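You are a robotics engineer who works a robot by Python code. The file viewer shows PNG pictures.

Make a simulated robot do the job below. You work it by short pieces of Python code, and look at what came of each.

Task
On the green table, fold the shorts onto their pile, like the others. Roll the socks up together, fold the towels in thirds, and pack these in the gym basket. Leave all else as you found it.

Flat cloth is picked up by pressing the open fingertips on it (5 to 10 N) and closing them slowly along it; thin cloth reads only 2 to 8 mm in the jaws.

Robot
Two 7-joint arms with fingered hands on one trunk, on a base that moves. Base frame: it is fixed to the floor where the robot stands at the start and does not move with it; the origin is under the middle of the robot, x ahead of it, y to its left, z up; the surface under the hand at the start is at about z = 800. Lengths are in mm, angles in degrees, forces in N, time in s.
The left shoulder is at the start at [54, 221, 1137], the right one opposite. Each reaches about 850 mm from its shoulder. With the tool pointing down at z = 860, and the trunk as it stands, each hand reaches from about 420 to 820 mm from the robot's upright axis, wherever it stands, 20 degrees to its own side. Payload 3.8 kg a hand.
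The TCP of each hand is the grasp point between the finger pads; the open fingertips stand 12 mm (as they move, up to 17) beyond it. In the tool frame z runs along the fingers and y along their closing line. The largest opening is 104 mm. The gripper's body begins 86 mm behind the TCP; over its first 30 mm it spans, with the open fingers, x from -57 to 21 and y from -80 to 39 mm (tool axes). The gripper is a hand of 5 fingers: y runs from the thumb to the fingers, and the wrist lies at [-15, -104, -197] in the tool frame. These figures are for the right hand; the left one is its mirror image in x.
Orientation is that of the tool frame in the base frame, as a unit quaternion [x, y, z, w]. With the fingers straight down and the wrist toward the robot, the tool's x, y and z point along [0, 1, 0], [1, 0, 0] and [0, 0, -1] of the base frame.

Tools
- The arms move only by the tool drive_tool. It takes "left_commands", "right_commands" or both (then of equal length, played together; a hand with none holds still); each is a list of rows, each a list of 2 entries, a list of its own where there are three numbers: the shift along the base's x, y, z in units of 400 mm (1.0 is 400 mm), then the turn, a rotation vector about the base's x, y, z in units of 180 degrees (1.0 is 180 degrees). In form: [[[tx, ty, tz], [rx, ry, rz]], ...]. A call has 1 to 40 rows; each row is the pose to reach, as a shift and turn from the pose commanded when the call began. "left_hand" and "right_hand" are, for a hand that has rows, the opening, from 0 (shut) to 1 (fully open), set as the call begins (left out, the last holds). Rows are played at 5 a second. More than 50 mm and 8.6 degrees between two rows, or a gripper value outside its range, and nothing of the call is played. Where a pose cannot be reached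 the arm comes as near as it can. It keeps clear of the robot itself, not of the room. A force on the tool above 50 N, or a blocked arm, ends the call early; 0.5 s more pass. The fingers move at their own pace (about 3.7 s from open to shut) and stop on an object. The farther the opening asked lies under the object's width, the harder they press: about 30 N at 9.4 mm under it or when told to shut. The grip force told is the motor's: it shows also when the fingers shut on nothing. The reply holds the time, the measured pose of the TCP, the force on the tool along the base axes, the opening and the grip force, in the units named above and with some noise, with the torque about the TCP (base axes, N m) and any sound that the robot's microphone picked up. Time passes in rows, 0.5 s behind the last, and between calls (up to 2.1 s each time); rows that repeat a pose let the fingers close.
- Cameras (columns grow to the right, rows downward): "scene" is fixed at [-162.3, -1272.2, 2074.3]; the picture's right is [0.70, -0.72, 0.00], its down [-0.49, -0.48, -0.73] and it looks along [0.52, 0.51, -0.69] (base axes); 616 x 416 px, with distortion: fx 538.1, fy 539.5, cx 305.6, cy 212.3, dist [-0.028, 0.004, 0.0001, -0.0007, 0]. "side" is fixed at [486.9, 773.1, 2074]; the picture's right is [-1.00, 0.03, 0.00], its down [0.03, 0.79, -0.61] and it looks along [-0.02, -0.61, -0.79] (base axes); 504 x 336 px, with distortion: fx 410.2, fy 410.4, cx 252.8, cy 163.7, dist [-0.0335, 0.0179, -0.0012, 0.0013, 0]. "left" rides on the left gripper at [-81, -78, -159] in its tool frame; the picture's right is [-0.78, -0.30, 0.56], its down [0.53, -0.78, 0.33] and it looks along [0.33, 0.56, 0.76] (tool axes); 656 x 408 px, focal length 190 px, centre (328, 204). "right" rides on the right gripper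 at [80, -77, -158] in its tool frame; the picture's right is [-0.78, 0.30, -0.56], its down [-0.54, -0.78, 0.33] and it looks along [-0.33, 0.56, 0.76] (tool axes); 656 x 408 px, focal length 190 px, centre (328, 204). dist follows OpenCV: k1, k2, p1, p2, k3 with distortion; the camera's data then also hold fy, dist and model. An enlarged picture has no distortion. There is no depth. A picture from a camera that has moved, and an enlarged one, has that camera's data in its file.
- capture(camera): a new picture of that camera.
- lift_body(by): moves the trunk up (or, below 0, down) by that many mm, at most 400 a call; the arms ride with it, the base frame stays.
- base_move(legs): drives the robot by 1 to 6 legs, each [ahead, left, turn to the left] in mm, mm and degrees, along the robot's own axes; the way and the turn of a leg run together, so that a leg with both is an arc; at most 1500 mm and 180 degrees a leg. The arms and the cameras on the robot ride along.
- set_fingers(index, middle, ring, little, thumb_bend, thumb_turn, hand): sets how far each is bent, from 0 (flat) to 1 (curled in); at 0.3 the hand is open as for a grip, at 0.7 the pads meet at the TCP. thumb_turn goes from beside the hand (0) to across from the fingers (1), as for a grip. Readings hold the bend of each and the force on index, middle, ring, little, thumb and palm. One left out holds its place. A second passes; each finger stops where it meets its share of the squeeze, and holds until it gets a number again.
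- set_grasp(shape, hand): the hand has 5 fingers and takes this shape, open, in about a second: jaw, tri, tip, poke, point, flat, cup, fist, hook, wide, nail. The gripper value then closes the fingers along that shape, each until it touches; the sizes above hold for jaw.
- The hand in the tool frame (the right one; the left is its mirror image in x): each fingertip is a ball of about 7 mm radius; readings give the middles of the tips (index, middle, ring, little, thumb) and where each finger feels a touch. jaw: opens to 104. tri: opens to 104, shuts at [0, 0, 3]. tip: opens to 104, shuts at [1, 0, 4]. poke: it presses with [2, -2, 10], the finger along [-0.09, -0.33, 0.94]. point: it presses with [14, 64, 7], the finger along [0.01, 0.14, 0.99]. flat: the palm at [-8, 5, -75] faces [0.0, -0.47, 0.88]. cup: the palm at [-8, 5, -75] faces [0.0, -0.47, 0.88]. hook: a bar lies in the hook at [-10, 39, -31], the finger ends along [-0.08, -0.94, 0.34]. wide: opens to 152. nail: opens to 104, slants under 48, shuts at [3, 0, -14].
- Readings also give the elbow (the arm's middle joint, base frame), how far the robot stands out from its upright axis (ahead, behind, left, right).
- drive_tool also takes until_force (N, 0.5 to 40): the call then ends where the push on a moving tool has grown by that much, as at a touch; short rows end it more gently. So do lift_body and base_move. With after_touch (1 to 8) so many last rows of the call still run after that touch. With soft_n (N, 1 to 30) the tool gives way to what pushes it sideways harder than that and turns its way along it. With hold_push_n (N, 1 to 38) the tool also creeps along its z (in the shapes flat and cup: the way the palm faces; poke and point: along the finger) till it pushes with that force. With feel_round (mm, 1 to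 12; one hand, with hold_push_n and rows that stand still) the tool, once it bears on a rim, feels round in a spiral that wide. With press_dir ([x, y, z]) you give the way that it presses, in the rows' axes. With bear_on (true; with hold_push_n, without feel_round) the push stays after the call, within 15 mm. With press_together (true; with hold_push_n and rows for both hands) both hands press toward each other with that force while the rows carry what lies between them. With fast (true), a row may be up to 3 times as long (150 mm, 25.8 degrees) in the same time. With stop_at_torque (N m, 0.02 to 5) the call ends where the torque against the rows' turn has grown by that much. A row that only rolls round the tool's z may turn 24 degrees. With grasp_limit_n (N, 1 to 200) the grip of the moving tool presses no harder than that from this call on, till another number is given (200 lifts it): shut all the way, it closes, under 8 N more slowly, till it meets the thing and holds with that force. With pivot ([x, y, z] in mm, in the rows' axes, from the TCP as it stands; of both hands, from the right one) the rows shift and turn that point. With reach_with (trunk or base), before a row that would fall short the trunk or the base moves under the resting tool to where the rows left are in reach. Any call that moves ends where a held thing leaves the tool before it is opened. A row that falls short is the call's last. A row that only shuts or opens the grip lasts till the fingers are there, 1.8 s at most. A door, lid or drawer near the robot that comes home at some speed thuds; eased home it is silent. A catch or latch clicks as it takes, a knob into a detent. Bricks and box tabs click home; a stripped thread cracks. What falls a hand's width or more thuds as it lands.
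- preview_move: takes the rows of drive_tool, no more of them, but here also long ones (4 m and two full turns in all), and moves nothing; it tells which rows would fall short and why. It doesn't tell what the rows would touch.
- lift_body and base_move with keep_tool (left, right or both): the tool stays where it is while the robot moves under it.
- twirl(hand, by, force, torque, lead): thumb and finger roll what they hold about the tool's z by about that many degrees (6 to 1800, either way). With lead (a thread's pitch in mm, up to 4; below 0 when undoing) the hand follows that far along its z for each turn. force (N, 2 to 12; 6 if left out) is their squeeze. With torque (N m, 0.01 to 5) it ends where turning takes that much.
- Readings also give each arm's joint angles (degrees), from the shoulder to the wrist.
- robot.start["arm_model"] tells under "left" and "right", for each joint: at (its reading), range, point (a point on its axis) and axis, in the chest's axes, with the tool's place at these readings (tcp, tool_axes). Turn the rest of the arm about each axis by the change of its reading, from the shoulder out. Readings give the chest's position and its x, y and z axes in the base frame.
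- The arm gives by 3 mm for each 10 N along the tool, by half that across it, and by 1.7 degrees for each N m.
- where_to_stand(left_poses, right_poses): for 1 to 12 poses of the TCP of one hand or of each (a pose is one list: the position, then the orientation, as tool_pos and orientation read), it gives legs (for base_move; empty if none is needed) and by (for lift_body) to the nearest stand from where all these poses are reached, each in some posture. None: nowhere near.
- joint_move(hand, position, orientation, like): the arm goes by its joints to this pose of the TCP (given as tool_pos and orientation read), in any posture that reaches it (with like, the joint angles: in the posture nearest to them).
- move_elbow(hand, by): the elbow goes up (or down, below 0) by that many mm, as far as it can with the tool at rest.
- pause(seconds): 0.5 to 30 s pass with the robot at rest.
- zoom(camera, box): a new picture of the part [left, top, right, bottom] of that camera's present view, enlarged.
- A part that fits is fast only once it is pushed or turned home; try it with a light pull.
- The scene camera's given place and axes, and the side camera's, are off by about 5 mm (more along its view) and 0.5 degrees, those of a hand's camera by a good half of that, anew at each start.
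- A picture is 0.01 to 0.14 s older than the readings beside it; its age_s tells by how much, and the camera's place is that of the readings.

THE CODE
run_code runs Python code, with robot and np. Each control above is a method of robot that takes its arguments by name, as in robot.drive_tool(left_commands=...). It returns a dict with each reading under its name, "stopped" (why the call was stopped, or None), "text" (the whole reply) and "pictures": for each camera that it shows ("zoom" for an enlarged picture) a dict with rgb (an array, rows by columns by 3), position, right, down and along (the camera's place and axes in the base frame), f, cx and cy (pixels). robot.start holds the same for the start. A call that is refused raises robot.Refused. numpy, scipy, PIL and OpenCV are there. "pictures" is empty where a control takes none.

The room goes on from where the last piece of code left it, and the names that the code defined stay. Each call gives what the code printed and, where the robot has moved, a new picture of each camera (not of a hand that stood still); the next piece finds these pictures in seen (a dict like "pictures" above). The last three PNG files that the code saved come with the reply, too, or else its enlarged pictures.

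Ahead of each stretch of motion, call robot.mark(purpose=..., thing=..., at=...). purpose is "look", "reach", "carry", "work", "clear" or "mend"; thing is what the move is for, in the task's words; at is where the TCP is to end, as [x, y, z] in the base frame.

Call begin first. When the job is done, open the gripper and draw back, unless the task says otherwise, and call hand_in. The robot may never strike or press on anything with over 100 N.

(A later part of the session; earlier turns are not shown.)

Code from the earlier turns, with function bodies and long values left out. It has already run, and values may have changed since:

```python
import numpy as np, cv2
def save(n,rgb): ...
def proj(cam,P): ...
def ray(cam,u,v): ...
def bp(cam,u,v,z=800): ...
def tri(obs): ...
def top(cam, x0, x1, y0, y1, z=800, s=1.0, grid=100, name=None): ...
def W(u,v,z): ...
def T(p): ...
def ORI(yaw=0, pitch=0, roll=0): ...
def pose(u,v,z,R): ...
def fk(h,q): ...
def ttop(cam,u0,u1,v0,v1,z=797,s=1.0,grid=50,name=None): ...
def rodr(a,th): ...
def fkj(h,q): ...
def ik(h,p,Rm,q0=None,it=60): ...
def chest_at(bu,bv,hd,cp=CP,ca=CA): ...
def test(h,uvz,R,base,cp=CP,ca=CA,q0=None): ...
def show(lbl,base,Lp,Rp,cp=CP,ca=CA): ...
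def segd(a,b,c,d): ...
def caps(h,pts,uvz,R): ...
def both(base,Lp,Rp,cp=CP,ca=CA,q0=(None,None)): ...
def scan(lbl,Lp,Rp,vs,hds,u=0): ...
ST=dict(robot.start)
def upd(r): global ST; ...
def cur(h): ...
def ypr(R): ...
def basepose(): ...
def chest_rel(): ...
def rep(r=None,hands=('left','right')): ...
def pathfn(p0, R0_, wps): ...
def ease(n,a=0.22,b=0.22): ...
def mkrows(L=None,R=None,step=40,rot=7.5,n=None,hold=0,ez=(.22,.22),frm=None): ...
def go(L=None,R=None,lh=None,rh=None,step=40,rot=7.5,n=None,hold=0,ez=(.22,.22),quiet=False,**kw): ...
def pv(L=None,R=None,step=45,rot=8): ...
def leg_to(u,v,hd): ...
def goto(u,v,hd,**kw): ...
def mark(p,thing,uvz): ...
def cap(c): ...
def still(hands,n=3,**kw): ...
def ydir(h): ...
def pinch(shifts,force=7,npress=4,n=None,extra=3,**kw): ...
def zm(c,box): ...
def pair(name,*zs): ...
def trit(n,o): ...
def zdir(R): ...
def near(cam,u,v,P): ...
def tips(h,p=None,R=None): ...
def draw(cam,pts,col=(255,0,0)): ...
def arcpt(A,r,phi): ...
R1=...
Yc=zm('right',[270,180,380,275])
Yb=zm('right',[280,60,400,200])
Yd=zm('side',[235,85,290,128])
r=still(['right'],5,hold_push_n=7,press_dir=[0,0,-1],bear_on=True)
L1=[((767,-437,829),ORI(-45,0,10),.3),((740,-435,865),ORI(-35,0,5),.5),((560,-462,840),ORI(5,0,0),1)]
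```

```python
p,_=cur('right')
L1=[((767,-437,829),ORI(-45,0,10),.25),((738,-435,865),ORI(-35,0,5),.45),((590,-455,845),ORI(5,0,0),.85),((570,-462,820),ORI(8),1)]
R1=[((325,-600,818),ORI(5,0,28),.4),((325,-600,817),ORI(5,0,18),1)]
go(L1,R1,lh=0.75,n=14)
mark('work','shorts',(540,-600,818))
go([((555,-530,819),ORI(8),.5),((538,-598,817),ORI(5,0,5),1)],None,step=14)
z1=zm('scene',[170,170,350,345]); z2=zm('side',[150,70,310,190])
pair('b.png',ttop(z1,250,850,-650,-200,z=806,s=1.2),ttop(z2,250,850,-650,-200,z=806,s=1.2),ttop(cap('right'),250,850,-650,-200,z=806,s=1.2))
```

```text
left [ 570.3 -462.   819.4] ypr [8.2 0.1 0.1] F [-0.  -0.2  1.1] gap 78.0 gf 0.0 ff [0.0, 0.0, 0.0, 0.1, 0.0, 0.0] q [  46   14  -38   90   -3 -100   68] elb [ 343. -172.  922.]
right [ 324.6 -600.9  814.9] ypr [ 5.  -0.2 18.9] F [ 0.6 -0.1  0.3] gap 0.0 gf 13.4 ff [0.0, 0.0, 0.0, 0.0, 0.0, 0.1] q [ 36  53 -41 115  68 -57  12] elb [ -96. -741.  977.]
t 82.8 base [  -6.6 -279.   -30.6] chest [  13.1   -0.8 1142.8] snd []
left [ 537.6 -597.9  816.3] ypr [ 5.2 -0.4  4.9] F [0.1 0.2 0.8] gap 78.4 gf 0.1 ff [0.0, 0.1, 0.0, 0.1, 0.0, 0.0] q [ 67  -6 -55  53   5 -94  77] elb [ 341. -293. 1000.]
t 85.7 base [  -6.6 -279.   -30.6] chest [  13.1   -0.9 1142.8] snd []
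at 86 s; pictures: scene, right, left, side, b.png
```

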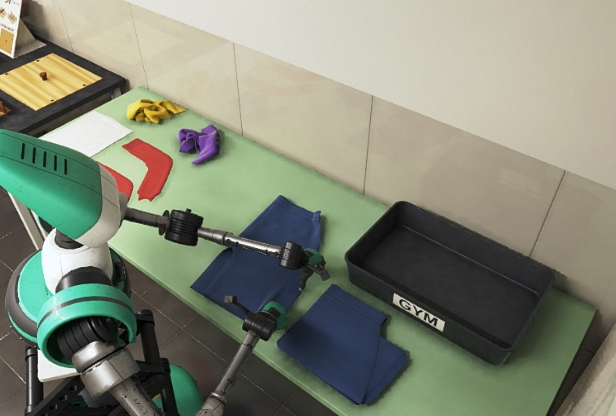

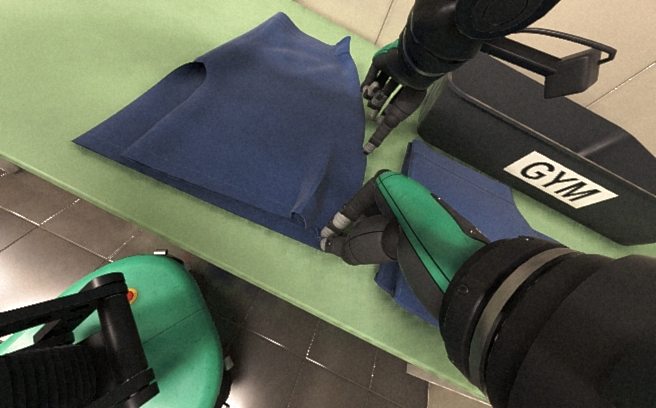

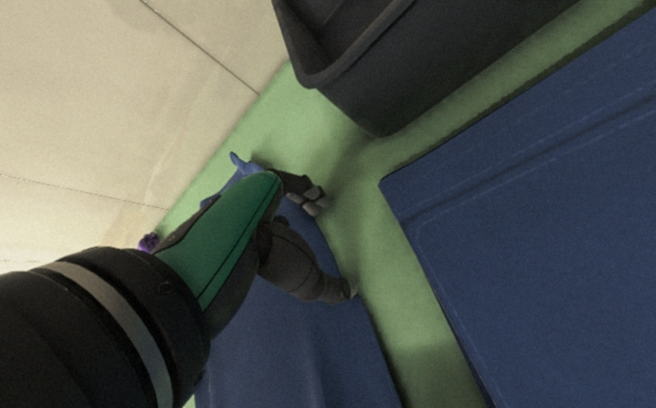

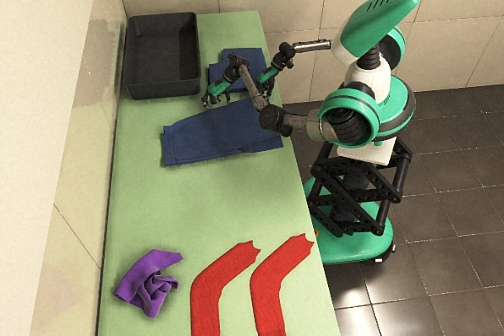

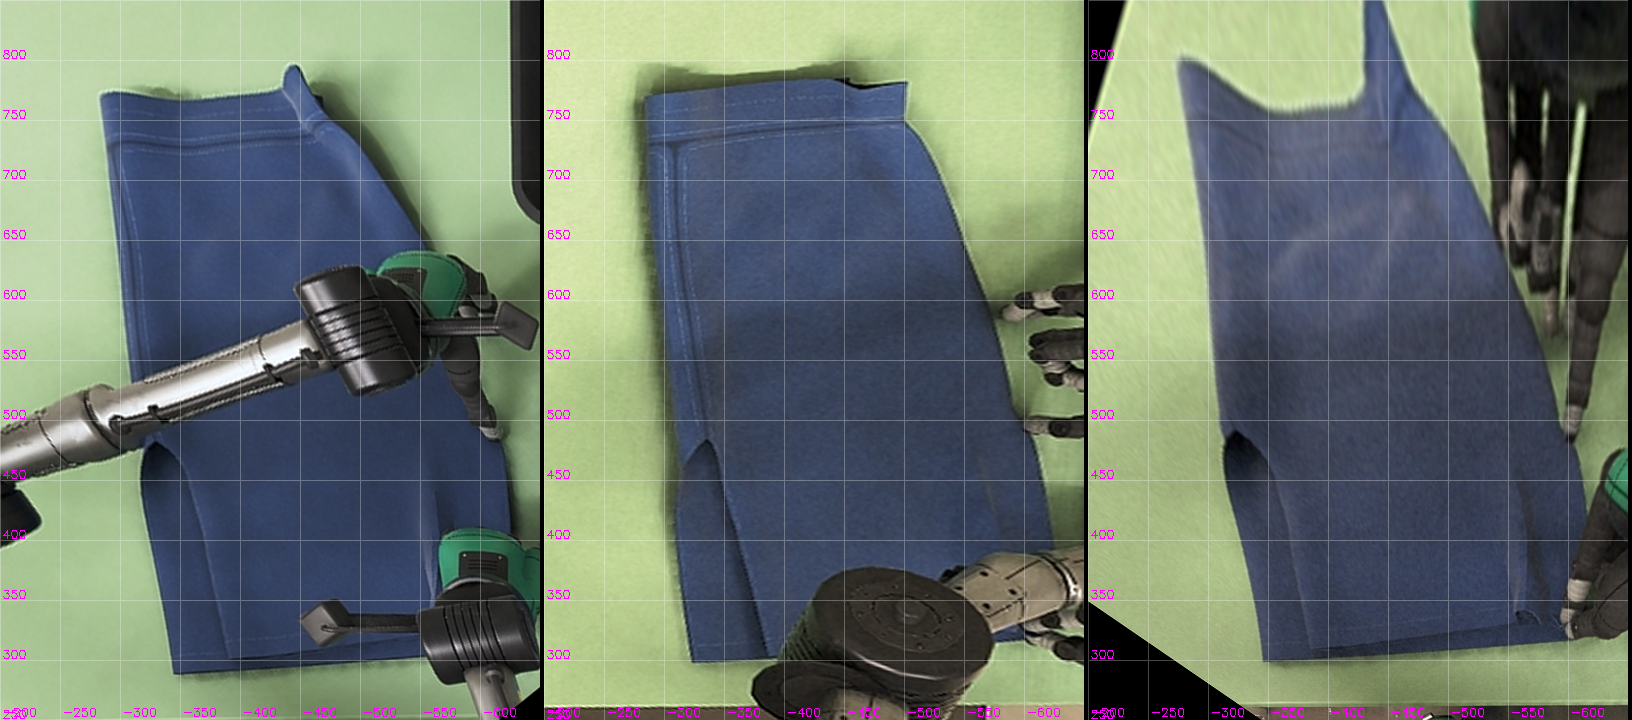

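```python
r=still(['right'],4,hold_push_n=8,press_dir=[0,0,-1],bear_on=True); rep(r,['right'])
OLs=ORI(-25)
L1=[((520,-570,850),ORI(0),.25),((400,-450,850),ORI(-22),.8),((372,-432,822),OLs,1)]
r=pv([w[:2] for w in L1]+[((368,-390,816),OLs)])
if 'every row' in r['text']:
    mark('reach','shorts',(372,-432,818))
    go(L1,None,lh=0.6,step=30)
    r=still(['left'],4,hold_push_n=3.5); rep(r)
    mark('work','shorts',(368,-392,816))
    p,_=cur('left')
    go([(p+[-4,40,0],OLs)],None,step=6,hold_push_n=3.5); rep()
    z1=zm('scene',[170,170,350,345]); z2=zm('side',[150,70,310,190])
    pair('b.png',ttop(z1,250,850,-650,-200,z=806,s=1.2),ttop(z2,250,850,-650,-200,z=806,s=1.2),ttop(cap('right'),250,850,-650,-200,z=806,s=1.2))
```

```text
right [ 324.8 -600.5  812.3] ypr [ 5.1  0.  18.9] F [-1.3 -0.7  8. ] gap 0.0 gf 30.5 ff [0.0, 0.1, 0.0, 0.0, 0.1, 0.0] q [ 36  53 -41 114  68 -57  12] elb [ -96. -740.  975.]
t 86.9 base [  -6.7 -279.   -30.6] chest [  12.4   -0.8 1142.9] snd []
preview 9 rows: every row is in reach
left fingertips at the last pose, as now bent (base frame): [[444.0, -378.0, 812.0], [450.0, -361.0, 812.0], [406.0, -328.0, 871.0], [407.0, -317.0, 878.0], [360.0, -338.0, 813.0]]
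left [ 372.5 -432.6  822.5] ypr [-25.2   0.3  -0. ] F [0.  0.1 0.2] gap 62.4 gf 0.1 ff [0.0, 0.0, 0.0, 0.0, 0.1, 0.0] q [  42   36  -62  131   11 -100   73] elb [356. -65. 934.]
t 90.4 base [  -6.6 -279.   -30.6] chest [  12.3   -0.8 1143.1] snd []
left [ 372.  -431.7  817. ] ypr [-25.1   0.3  -0. ] F [ 0.6 -0.1  1. ] gap 62.4 gf 0.1 ff [0.0, 0.1, 0.1, 0.0, 0.0, 0.1] q [ 41  36 -62 131  11 -99  73] elb [356. -63. 933.]
right [ 324.8 -600.3  812.3] ypr [ 5.  -0.  18.7] F [-0.3 -1.5  8. ] gap 0.0 gf 30.2 ff [0.0, 0.0, 0.0, 0.0, 0.0, 0.1] q [ 36  53 -42 115  68 -57  12] elb [ -96. -740.  976.]
t 91.6 base [  -6.6 -279.   -30.6] chest [  12.3   -0.8 1143.1] snd []
left [ 368.6 -392.8  815.7] ypr [-25.2   0.2   0. ] F [ 0.5 -2.1  2.7] gap 63.2 gf 0.1 ff [0.1, 0.1, 0.0, 0.0, 0.1, 0.0] q [ 37  44 -60 137  11 -97  74] elb [351. -20. 944.]
t 93.9 base [  -6.6 -279.   -30.6] chest [  12.3   -1.  1143.1] snd []
left [ 368.6 -392.8  815.7] ypr [-25.2   0.2   0. ] F [ 0.5 -2.1  2.7] gap 63.2 gf 0.1 ff [0.1, 0.1, 0.0, 0.0, 0.1, 0.0] q [ 37  44 -60 137  11 -97  74] elb [351. -20. 944.]
right [ 324.9 -600.2  812.3] ypr [ 5.1  0.  18.9] F [-0.3 -0.6  8. ] gap 0.0 gf 30.3 ff [0.0, 0.1, 0.1, 0.0, 0.0, 0.1] q [ 36  53 -42 115  68 -57  12] elb [ -96. -740.  975.]
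t 93.9 base [  -6.6 -279.   -30.6] chest [  12.3   -1.  1143.1] snd []
at 94 s; pictures: scene, right, left, side, b.png
```

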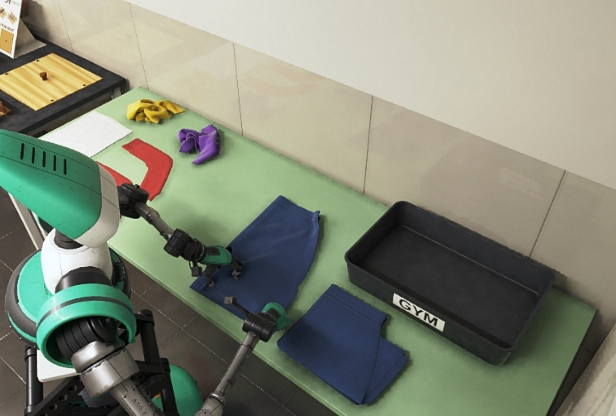

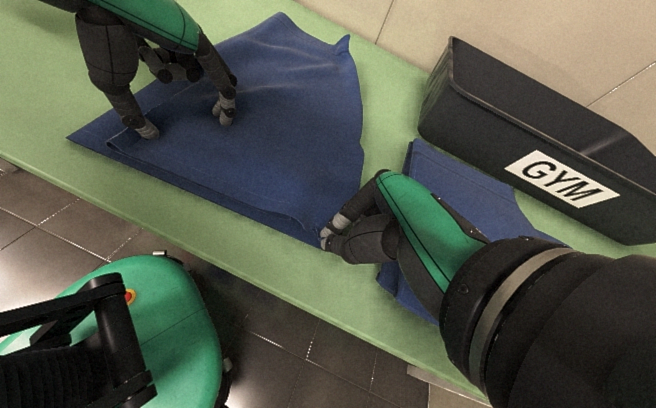

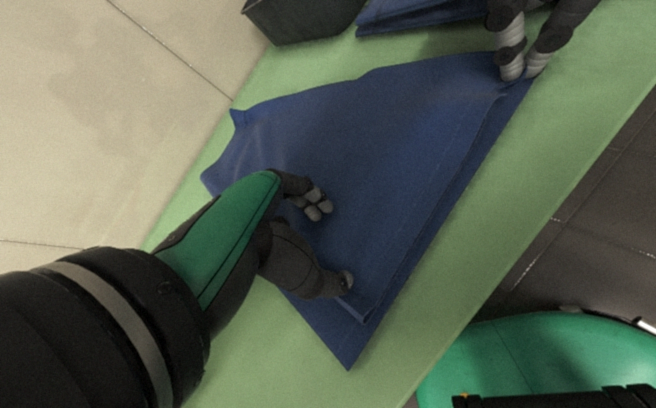

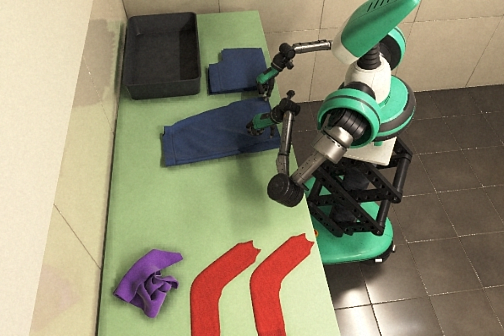

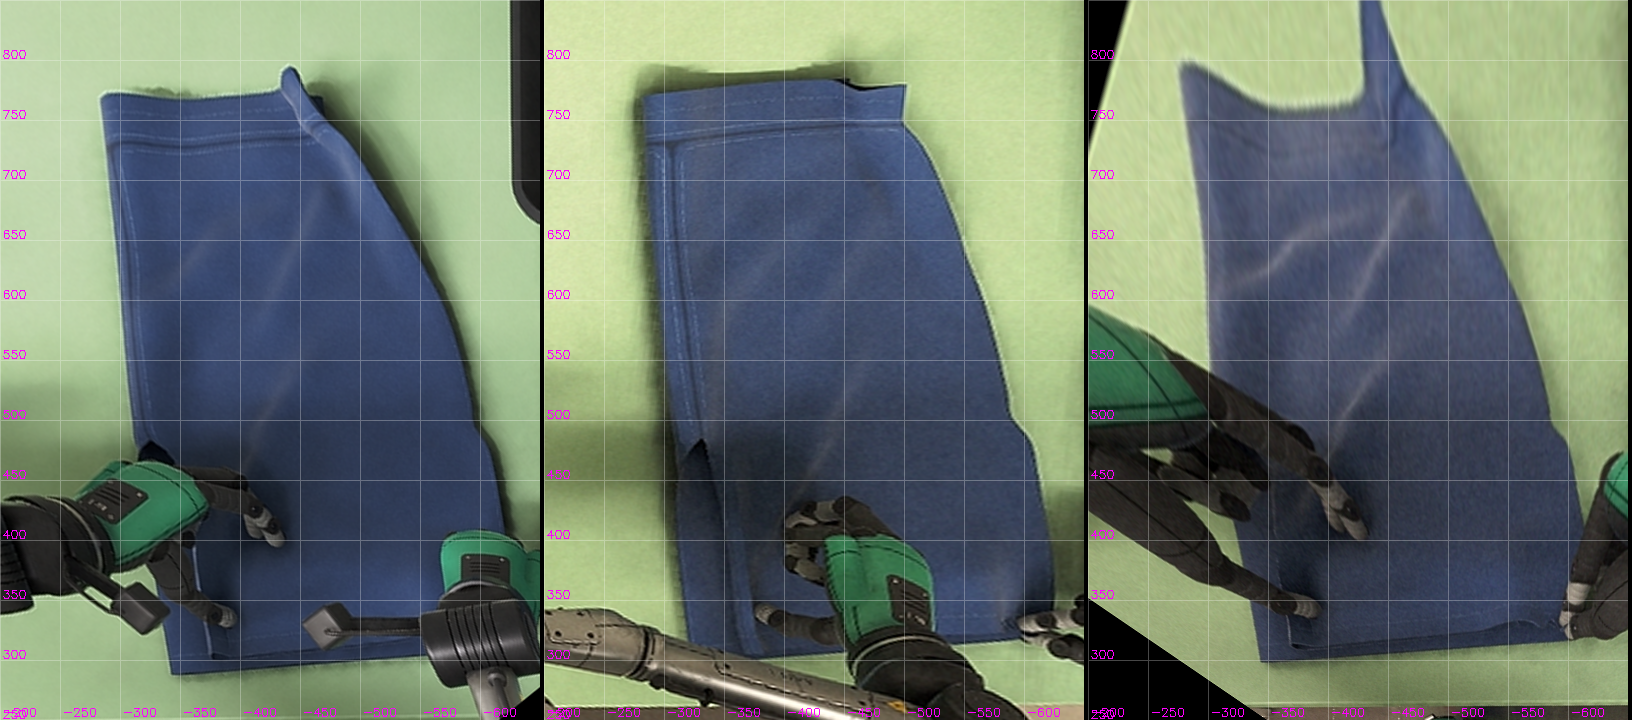

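```python
mark('clear','shorts',(400,-380,890))
go([((370,-393,835),OLs,.35),((440,-385,895),ORI(-35),1)],[((325,-600,816),ORI(5,0,18),.3),((330,-600,845),ORI(0,0,14),.6),((385,-605,895),ORI(-20,0,6),1)],lh=1.0,rh=0.6,n=10,ez=(0,.2),grasp_limit_n=200)
for h in ('left','right'): upd(robot.set_grasp(shape='jaw',hand=h))
mark('reach','shorts',(500,-360,880))
goto(-125,-465,5)
z1=zm('scene',[170,170,420,410]); z2=zm('side',[150,40,310,190])
pair('b.png',ttop(z1,250,850,-1000,-250,z=806,s=1),ttop(z2,250,850,-1000,-250,z=806,s=1))
pair('a.png',ttop(cap('left'),250,850,-1000,-250,z=806,s=1),ttop(cap('right'),250,850,-1000,-250,z=806,s=1))
```

```text
left [ 440.6 -384.7  894.6] ypr [-34.7  -0.3   0.3] F [-0.  -0.2 -0.2] gap 97.6 gf 0.1 ff [0.1, 0.0, 0.1, 0.0, 0.1, 0.1] q [ 45  51 -44 135  35 -92  56] elb [378.  -1. 989.]
right [ 385.1 -604.8  890.8] ypr [-20.   -0.3   5.9] F [ 0.4  0.2 -0.5] gap 62.4 gf 0.1 ff [0.0, 0.1, 0.0, 0.0, 0.1, 0.1] q [ 51  38 -46 118  37 -84  47] elb [  -5. -729.  971.]
t 96.5 base [  -6.6 -279.   -30.6] chest [  13.    -1.1 1143.1] snd []
left [ 298.7 -287.7  893.6] ypr [ 1.7 -0.3  0.2] F [ 0.3 -0.   0.2] gap 97.2 gf 0.1 ff [0.0, 0.0, 0.1, 0.0, 0.0, 0.1] q [ 45  51 -44 135  35 -92  56] elb [ 20. -18. 989.]
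right [ 384.9 -497.7  890.4] ypr [16.5 -0.4  5.9] F [ 0.2  0.2 -0.3] gap 96.0 gf 0.0 ff [0.0, 0.0, 0.1, 0.1, 0.0, 0.0] q [ 51  38 -46 118  37 -84  47] elb [ 142. -830.  971.]
t 100.7 base [-128.8 -469.5    5.7] chest [  18.4    0.9 1142.8] snd []
at 102 s; pictures: scene, right, left, side, b.png, a.png
```

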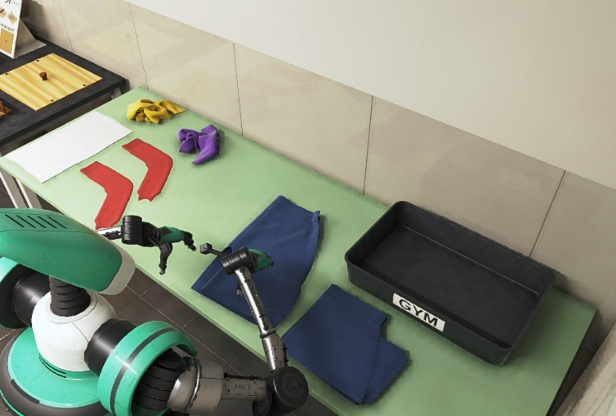

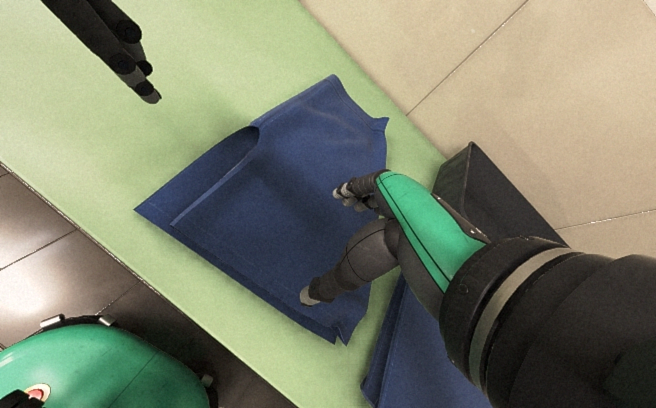

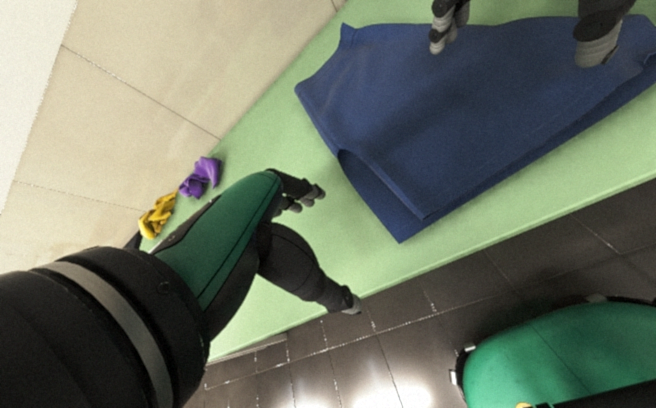

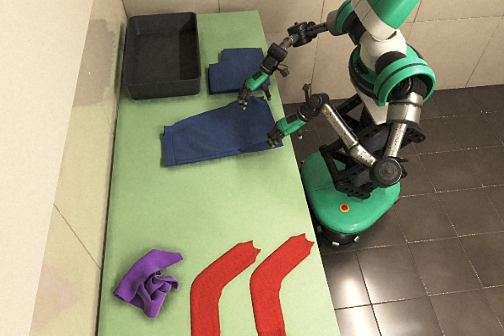

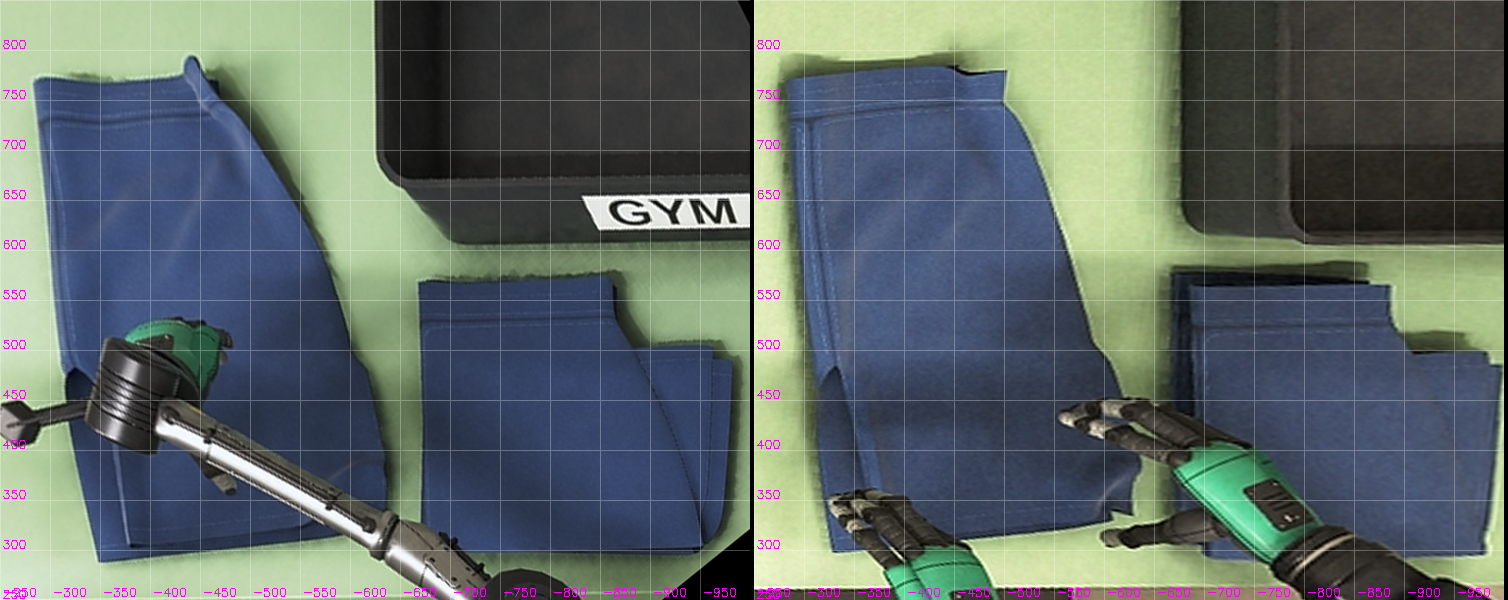

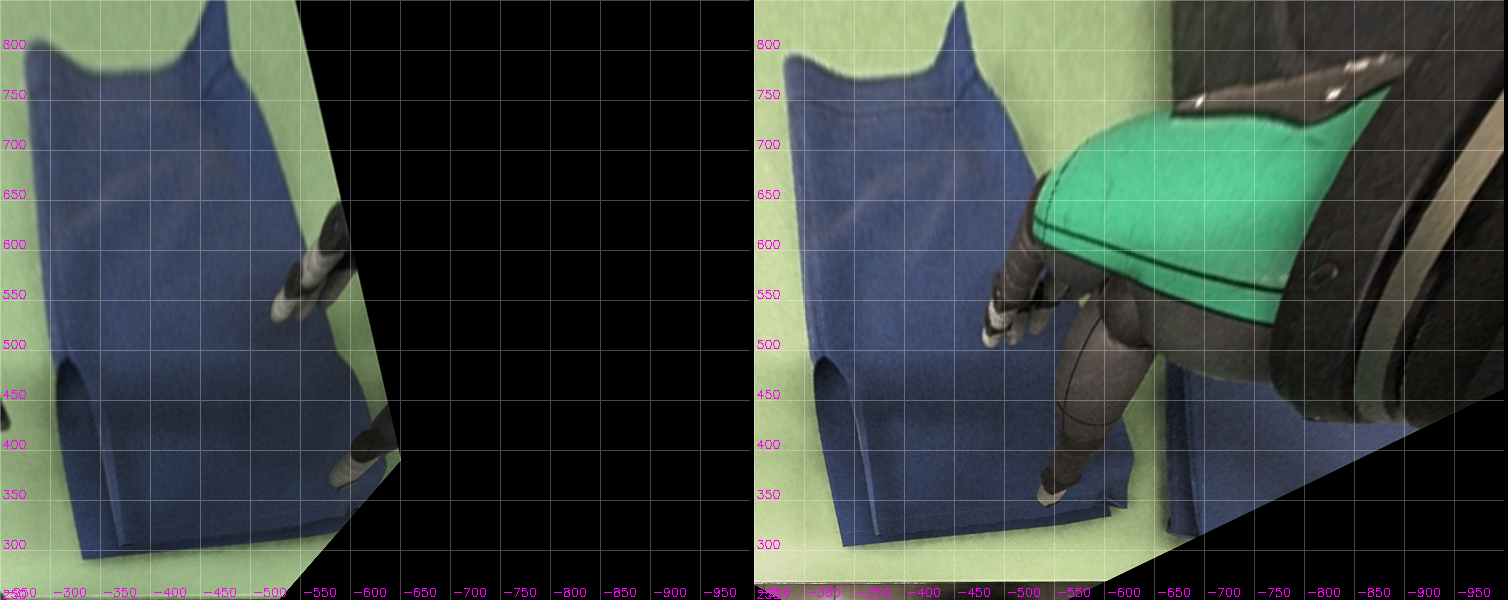

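```python
OL=ORI(-1,0,-5); OR_=ORI(11,0,5)
gl=np.array([506,-362,824.]); gr=np.array([522,-540,824.])
L1=[((470,-350,870),ORI(0,0,-4),.7),(gl,OL,1)]; R1=[((495,-535,870),OR_,.7),(gr,OR_,1)]
r=pv(L1,R1)
if 'every row' in r['text']:
    mark('reach','shorts',gl)
    go(L1,R1,lh=1.,rh=1.,step=30)
    r=still(['left','right'],7,hold_push_n=10); rep(r)
    print(ST['left_moment'],ST['right_moment'])
    pair('a.png',zm('left',[250,150,450,340]),zm('right',[210,150,410,340]))
```

```text
preview 8 rows: every row is in reach
left fingertips at the last pose, as now bent (base frame): [[596.0, -315.0, 822.0], [596.0, -298.0, 819.0], [595.0, -281.0, 822.0], [591.0, -265.0, 840.0], [478.0, -318.0, 823.0]]
right fingertips at the last pose, as now bent (base frame): [[625.0, -467.0, 822.0], [630.0, -483.0, 820.0], [635.0, -498.0, 822.0], [637.0, -516.0, 840.0], [514.0, -506.0, 823.0]]
left [ 506.2 -363.1  824.3] ypr [-0.9 -0.  -4.5] F [ 0.   0.3 -0.1] gap 97.2 gf 0.0 ff [0.0, 0.1, 0.0, 0.0, 0.0, 0.0] q [ 61  20 -53  79  30 -69  41] elb [ 133. -146.  975.]
right [ 521.5 -541.3  824.3] ypr [11.   0.1  4.7] F [ 0.3  0.3 -0.3] gap 96.0 gf 0.1 ff [0.0, 0.0, 0.0, 0.1, 0.0, 0.0] q [ 56  30 -46  85  36 -68  34] elb [ 167. -792.  971.]
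t 107.0 base [-128.7 -469.3    5.6] chest [  18.5   -0.4 1142.2] snd []
left [ 505.9 -363.8  814.3] ypr [-1.2  1.1 -4.7] F [-0.7  1.9 10.4] gap 99.2 gf 0.1 ff [0.0, 0.0, 0.0, 0.1, 0.0, 0.0] q [ 59  20 -54  79  29 -67  41] elb [ 130. -148.  970.]
right [ 521.7 -539.3  811.6] ypr [11.   0.9  4.9] F [ 0.2 -0.6  9.3] gap 95.6 gf 0.0 ff [0.0, 0.1, 0.0, 0.1, 0.0, 0.0] q [ 54  30 -47  84  34 -65  34] elb [ 164. -790.  966.]
t 109.0 base [-128.7 -469.3    5.6] chest [  15.7   -0.3 1142.5] snd []
[0.12, -0.34, 0.07] [-0.08, -0.14, -0.06]
at 109 s; pictures: scene, right, left, side, a.png
```

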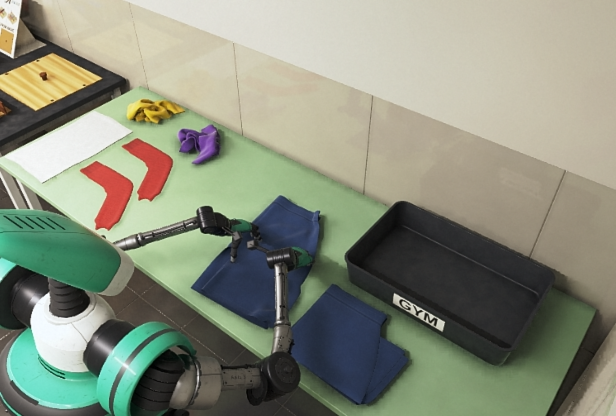

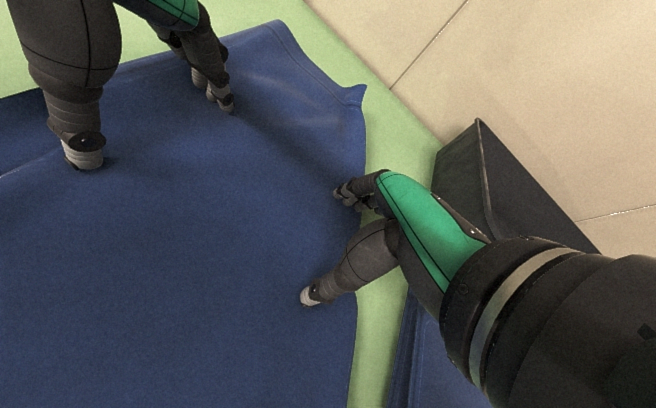

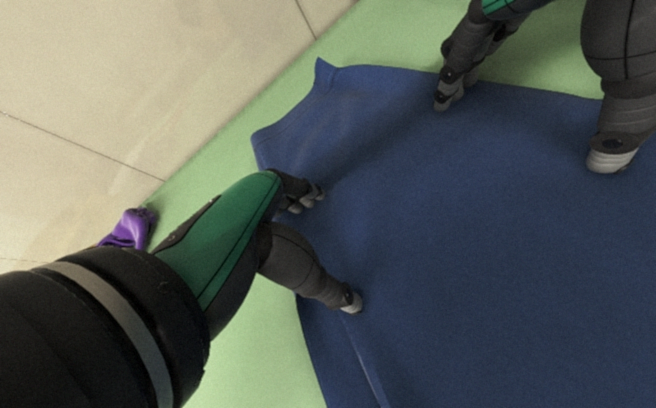

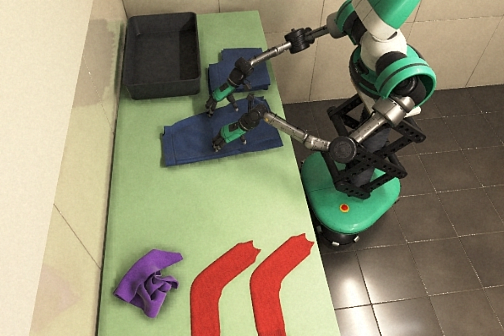

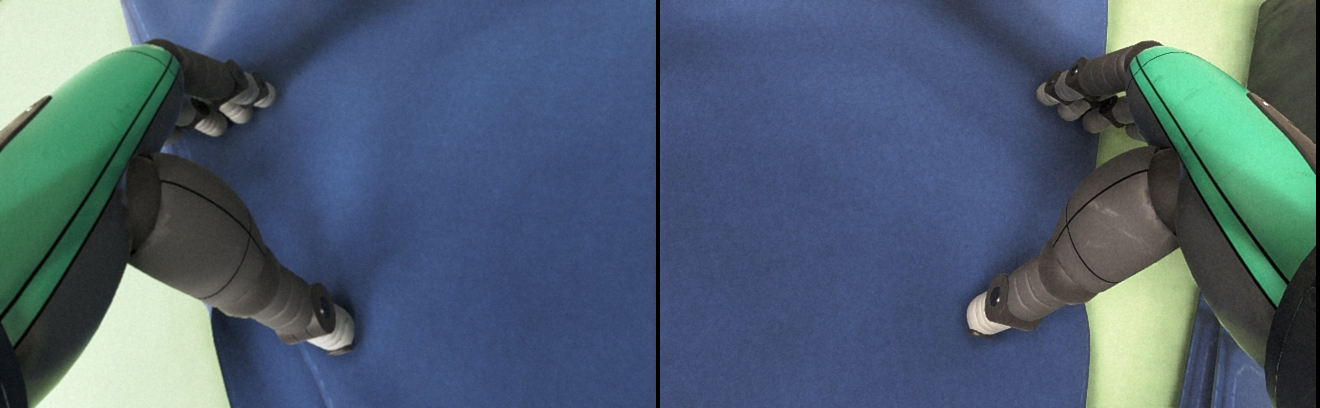

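```python
r=pinch({'left':[0,0,0],'right':[0,0,0]},force=10,npress=0,n=1,extra=1,grasp_limit_n=200)
print(ST['left_fingertips'],ST['right_fingertips'])
z1=zm('scene',[170,170,350,345]); z2=zm('side',[150,70,310,190])
pair('a.png',z1,z2)
pair('b.png',ttop(z1,250,850,-650,-200,z=806,s=1.2),ttop(z2,250,850,-650,-200,z=806,s=1.2))
```

```text
left [ 505. -366.  815.] ypr [-1.4  0.5 -5. ] F [ 3.8 -1.2  8.1] gap 2.0 gf 30.0 ff [0.0, 0.0, 0.0, 0.0, 0.1, 0.0] q [ 60  19 -53  78  30 -67  40] elb [ 131. -149.  971.]
right [ 520.3 -538.6  812.1] ypr [11.1  0.1  5. ] F [-1.4  0.3 10.1] gap 2.4 gf 29.5 ff [0.0, 0.0, 0.1, 0.0, 0.0, 0.1] q [ 55  29 -47  84  35 -66  34] elb [ 166. -788.  967.]
t 116.8 base [-128.8 -469.3    5.6] chest [  15.8   -0.4 1142.5] snd []
[[-6.0, 1.8, 4.1], [9.8, 5.0, 0.6], [28.2, -1.1, -0.9], [42.2, 1.8, -12.0], [-0.9, -14.5, 2.0]] [[4.7, -3.6, 1.8], [-11.9, -4.4, 1.5], [-26.2, -1.1, -0.2], [-43.4, 41.8, -12.1], [0.6, -22.8, 2.5]]
at 117 s; pictures: scene, right, left, side, a.png, b.png
```

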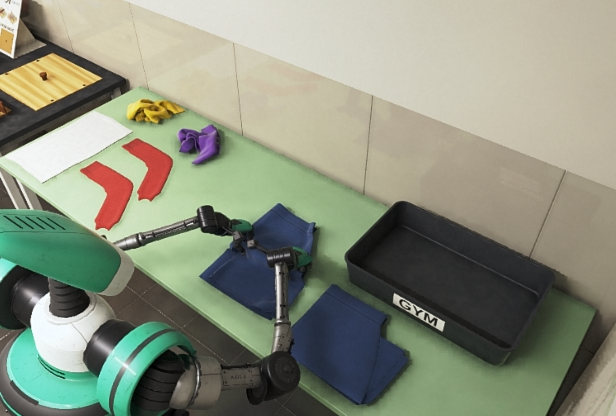

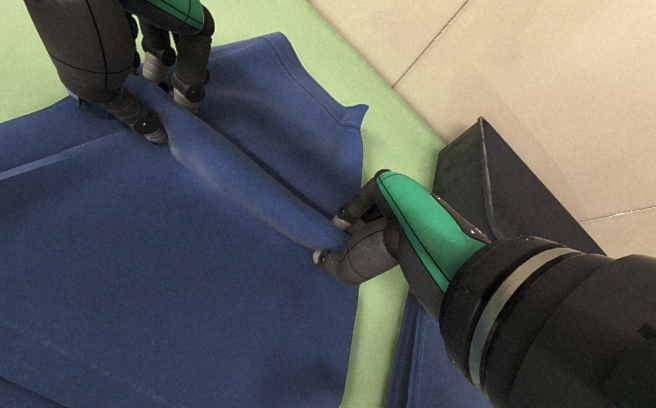

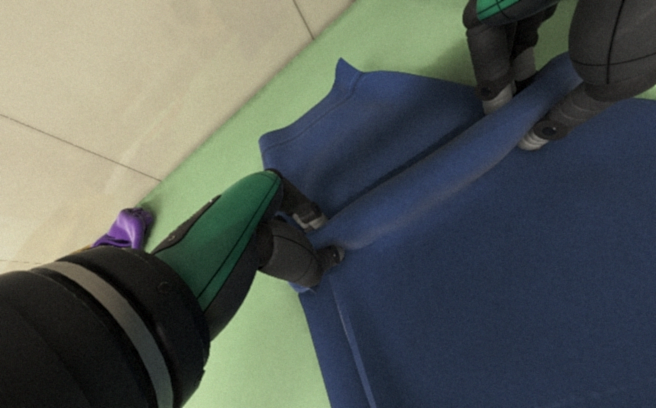

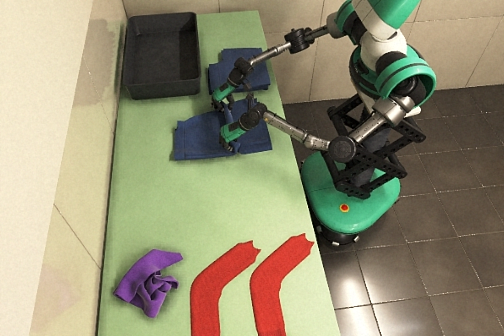

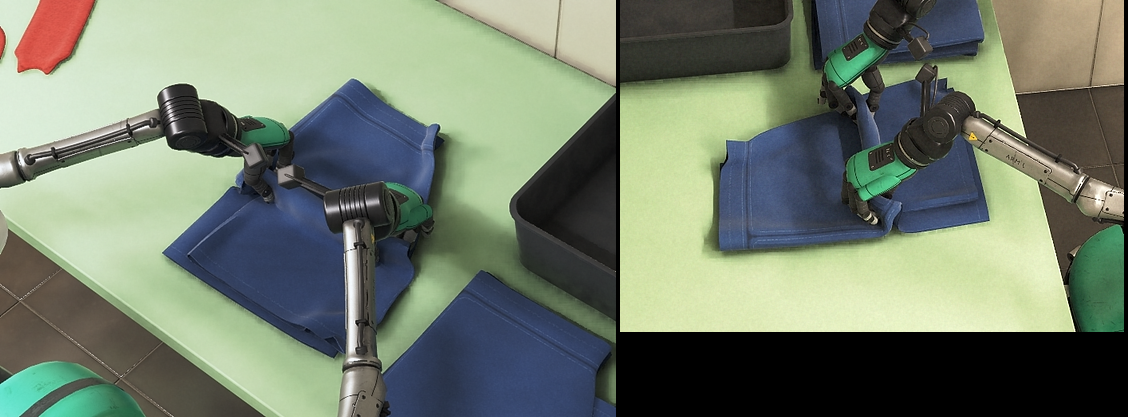

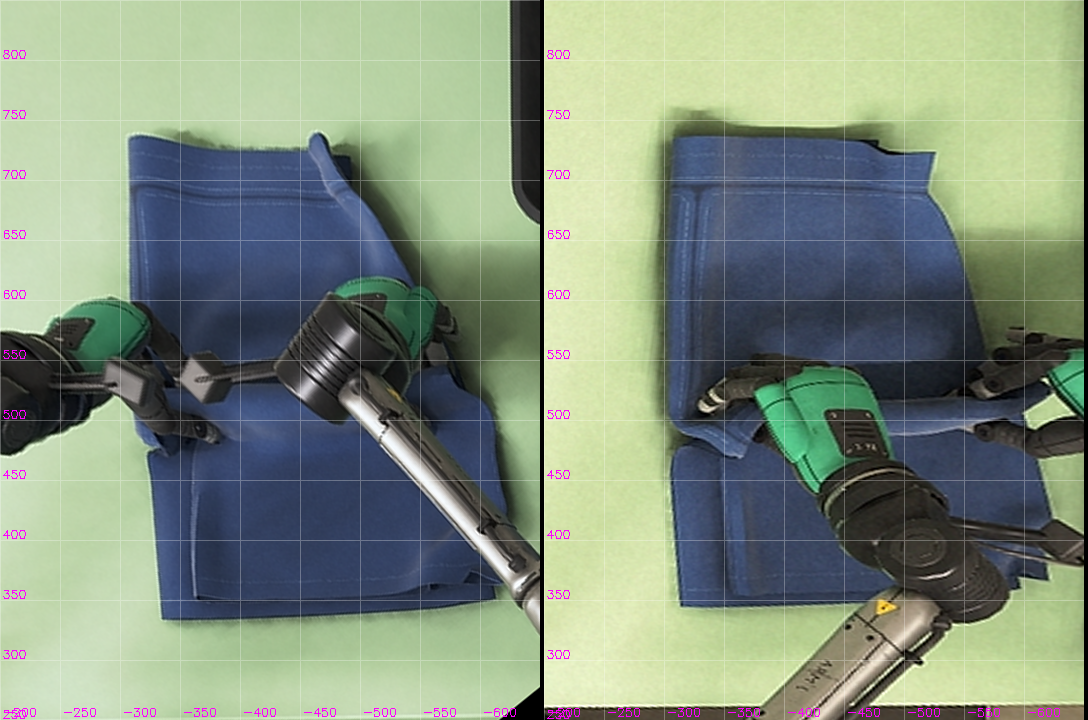

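```python
mark('carry','shorts',(505,-366,1070))
L1=[((505,-366,900),ORI(-2,3,-5),.35),((505,-366,1070),ORI(-3,14,-5),1)]
R1=[((519,-539,898),ORI(10,3,5),.35),((518,-539,1069),ORI(9,14,5),1)]
r=pv(L1,R1)
if 'every row' in r['text']:
    go(L1,R1,step=24)
    z1=zm('scene',[150,150,350,345]); z2=zm('side',[150,50,310,190])
    pair('a.png',z1,z2)
```

```text
preview 7 rows: every row is in reach
left fingertips at the last pose, as now bent (base frame): [[542.0, -321.0, 1060.0], [543.0, -305.0, 1062.0], [535.0, -287.0, 1061.0], [535.0, -272.0, 1071.0], [524.0, -317.0, 1058.0]]
right fingertips at the last pose, as now bent (base frame): [[563.0, -484.0, 1059.0], [567.0, -500.0, 1058.0], [573.0, -515.0, 1059.0], [611.0, -522.0, 1078.0], [547.0, -492.0, 1055.0]]
left [ 506.2 -364.5 1062.5] ypr [-2.6 13.3 -4.8] F [ 0.2 -0.3 -1.4] gap 1.6 gf 30.6 ff [0.0, 0.0, 0.0, 0.0, 0.0, 0.0] q [ 76  21 -44  93  33 -85  40] elb [ 165. -135. 1047.]
right [ 519.1 -539.6 1061.2] ypr [ 9.  13.9  5.1] F [-0.1  0.5 -1.5] gap 0.0 gf 30.0 ff [0.0, 0.0, 0.1, 0.0, 0.0, 0.0] q [ 71  32 -38 100  36 -85  39] elb [ 201. -797. 1037.]
t 120.9 base [-128.7 -469.3    5.6] chest [  18.7   -0.8 1142.7] snd []
at 121 s; pictures: scene, right, left, side, a.png
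```

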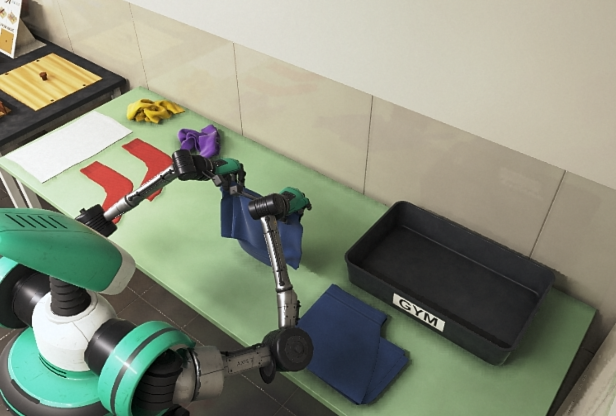

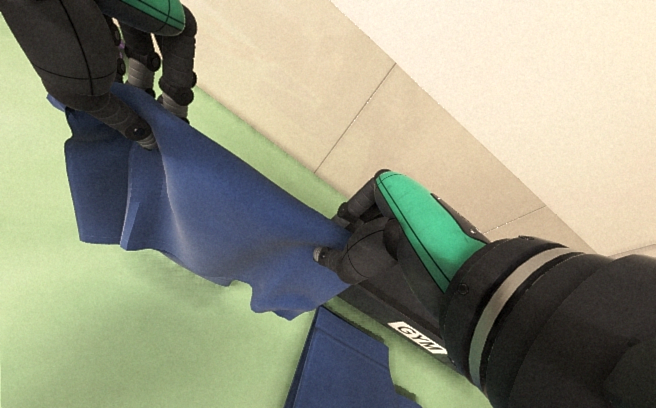

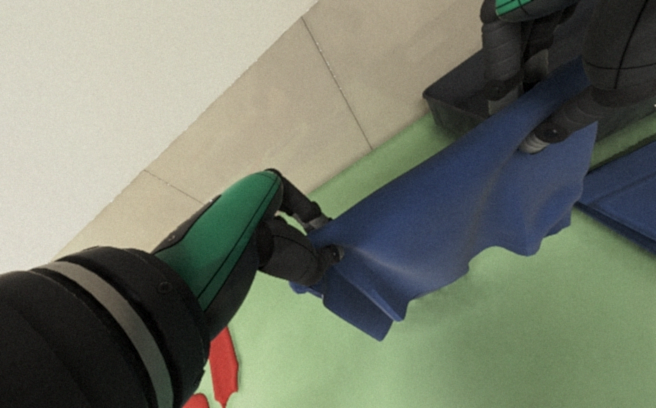

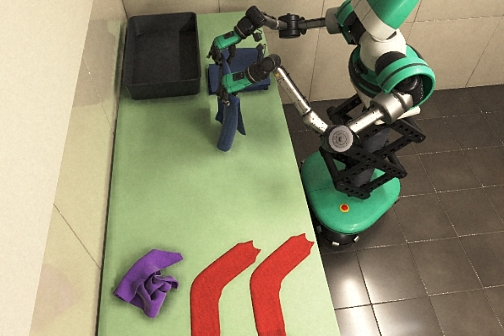

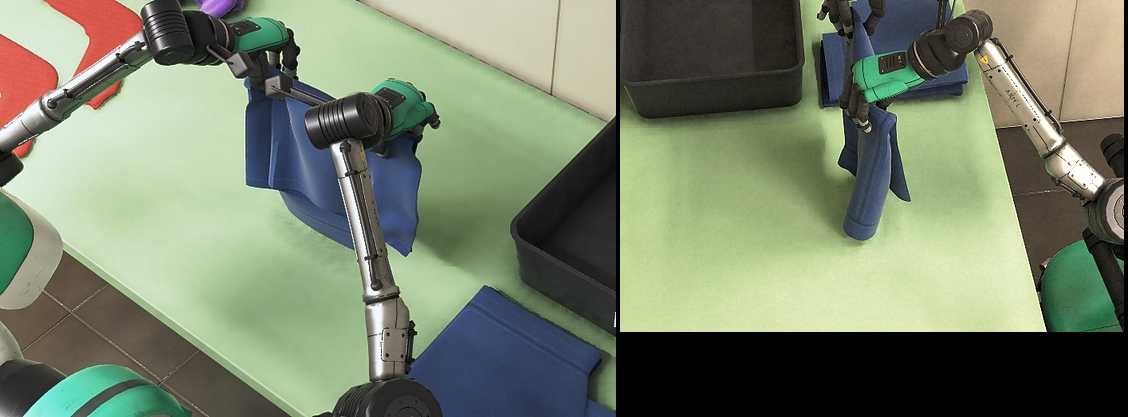

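```python
trit('bottomL',[(z1,290,215),(z2,240,240)])
pl,Rl=cur('left'); pr,Rr=cur('right')
go([(pl+[0,0,22],ORI(-3,17,-5))],[(pr+[0,0,23],ORI(9,17,5))],n=3,quiet=True)
mark('carry','shorts',(512,-735,1085))
goto(-128,-819,3.6)
z1=zm('scene',[230,210,430,410]); z2=zm('side',[170,0,310,110])
pair('a.png',z1,z2)
pair('b.png',ttop(cap('left'),250,700,-1050,-600,z=824,s=1.3),ttop(cap('right'),250,700,-1050,-600,z=824,s=1.3))
```

```text
bottomL [ 523.1 -346.3  777.2] [array([ 7.3, -4.7]), array([7. , 2.8])]
left [ 510.5 -738.4 1084.3] ypr [-4.9 17.3 -5.1] F [ 0.3 -0.4 -1. ] gap 1.2 gf 30.2 ff [0.1, 0.0, 0.0, 0.0, 0.0, 0.0] q [ 77  22 -44  96  33 -84  42] elb [ 176. -494. 1053.]
right [ 517.6 -914.6 1084.4] ypr [ 7.  17.1  4.9] F [ 0.   0.5 -1.7] gap 0.0 gf 29.7 ff [0.0, 0.0, 0.0, 0.0, 0.0, 0.0] q [ 72  32 -38 101  35 -86  40] elb [  193. -1163.  1042.]
t 127.6 base [-123.6 -824.1    3.6] chest [  14.7    1.5 1143.1] snd []
at 128 s; pictures: scene, right, left, side, a.png, b.png
```

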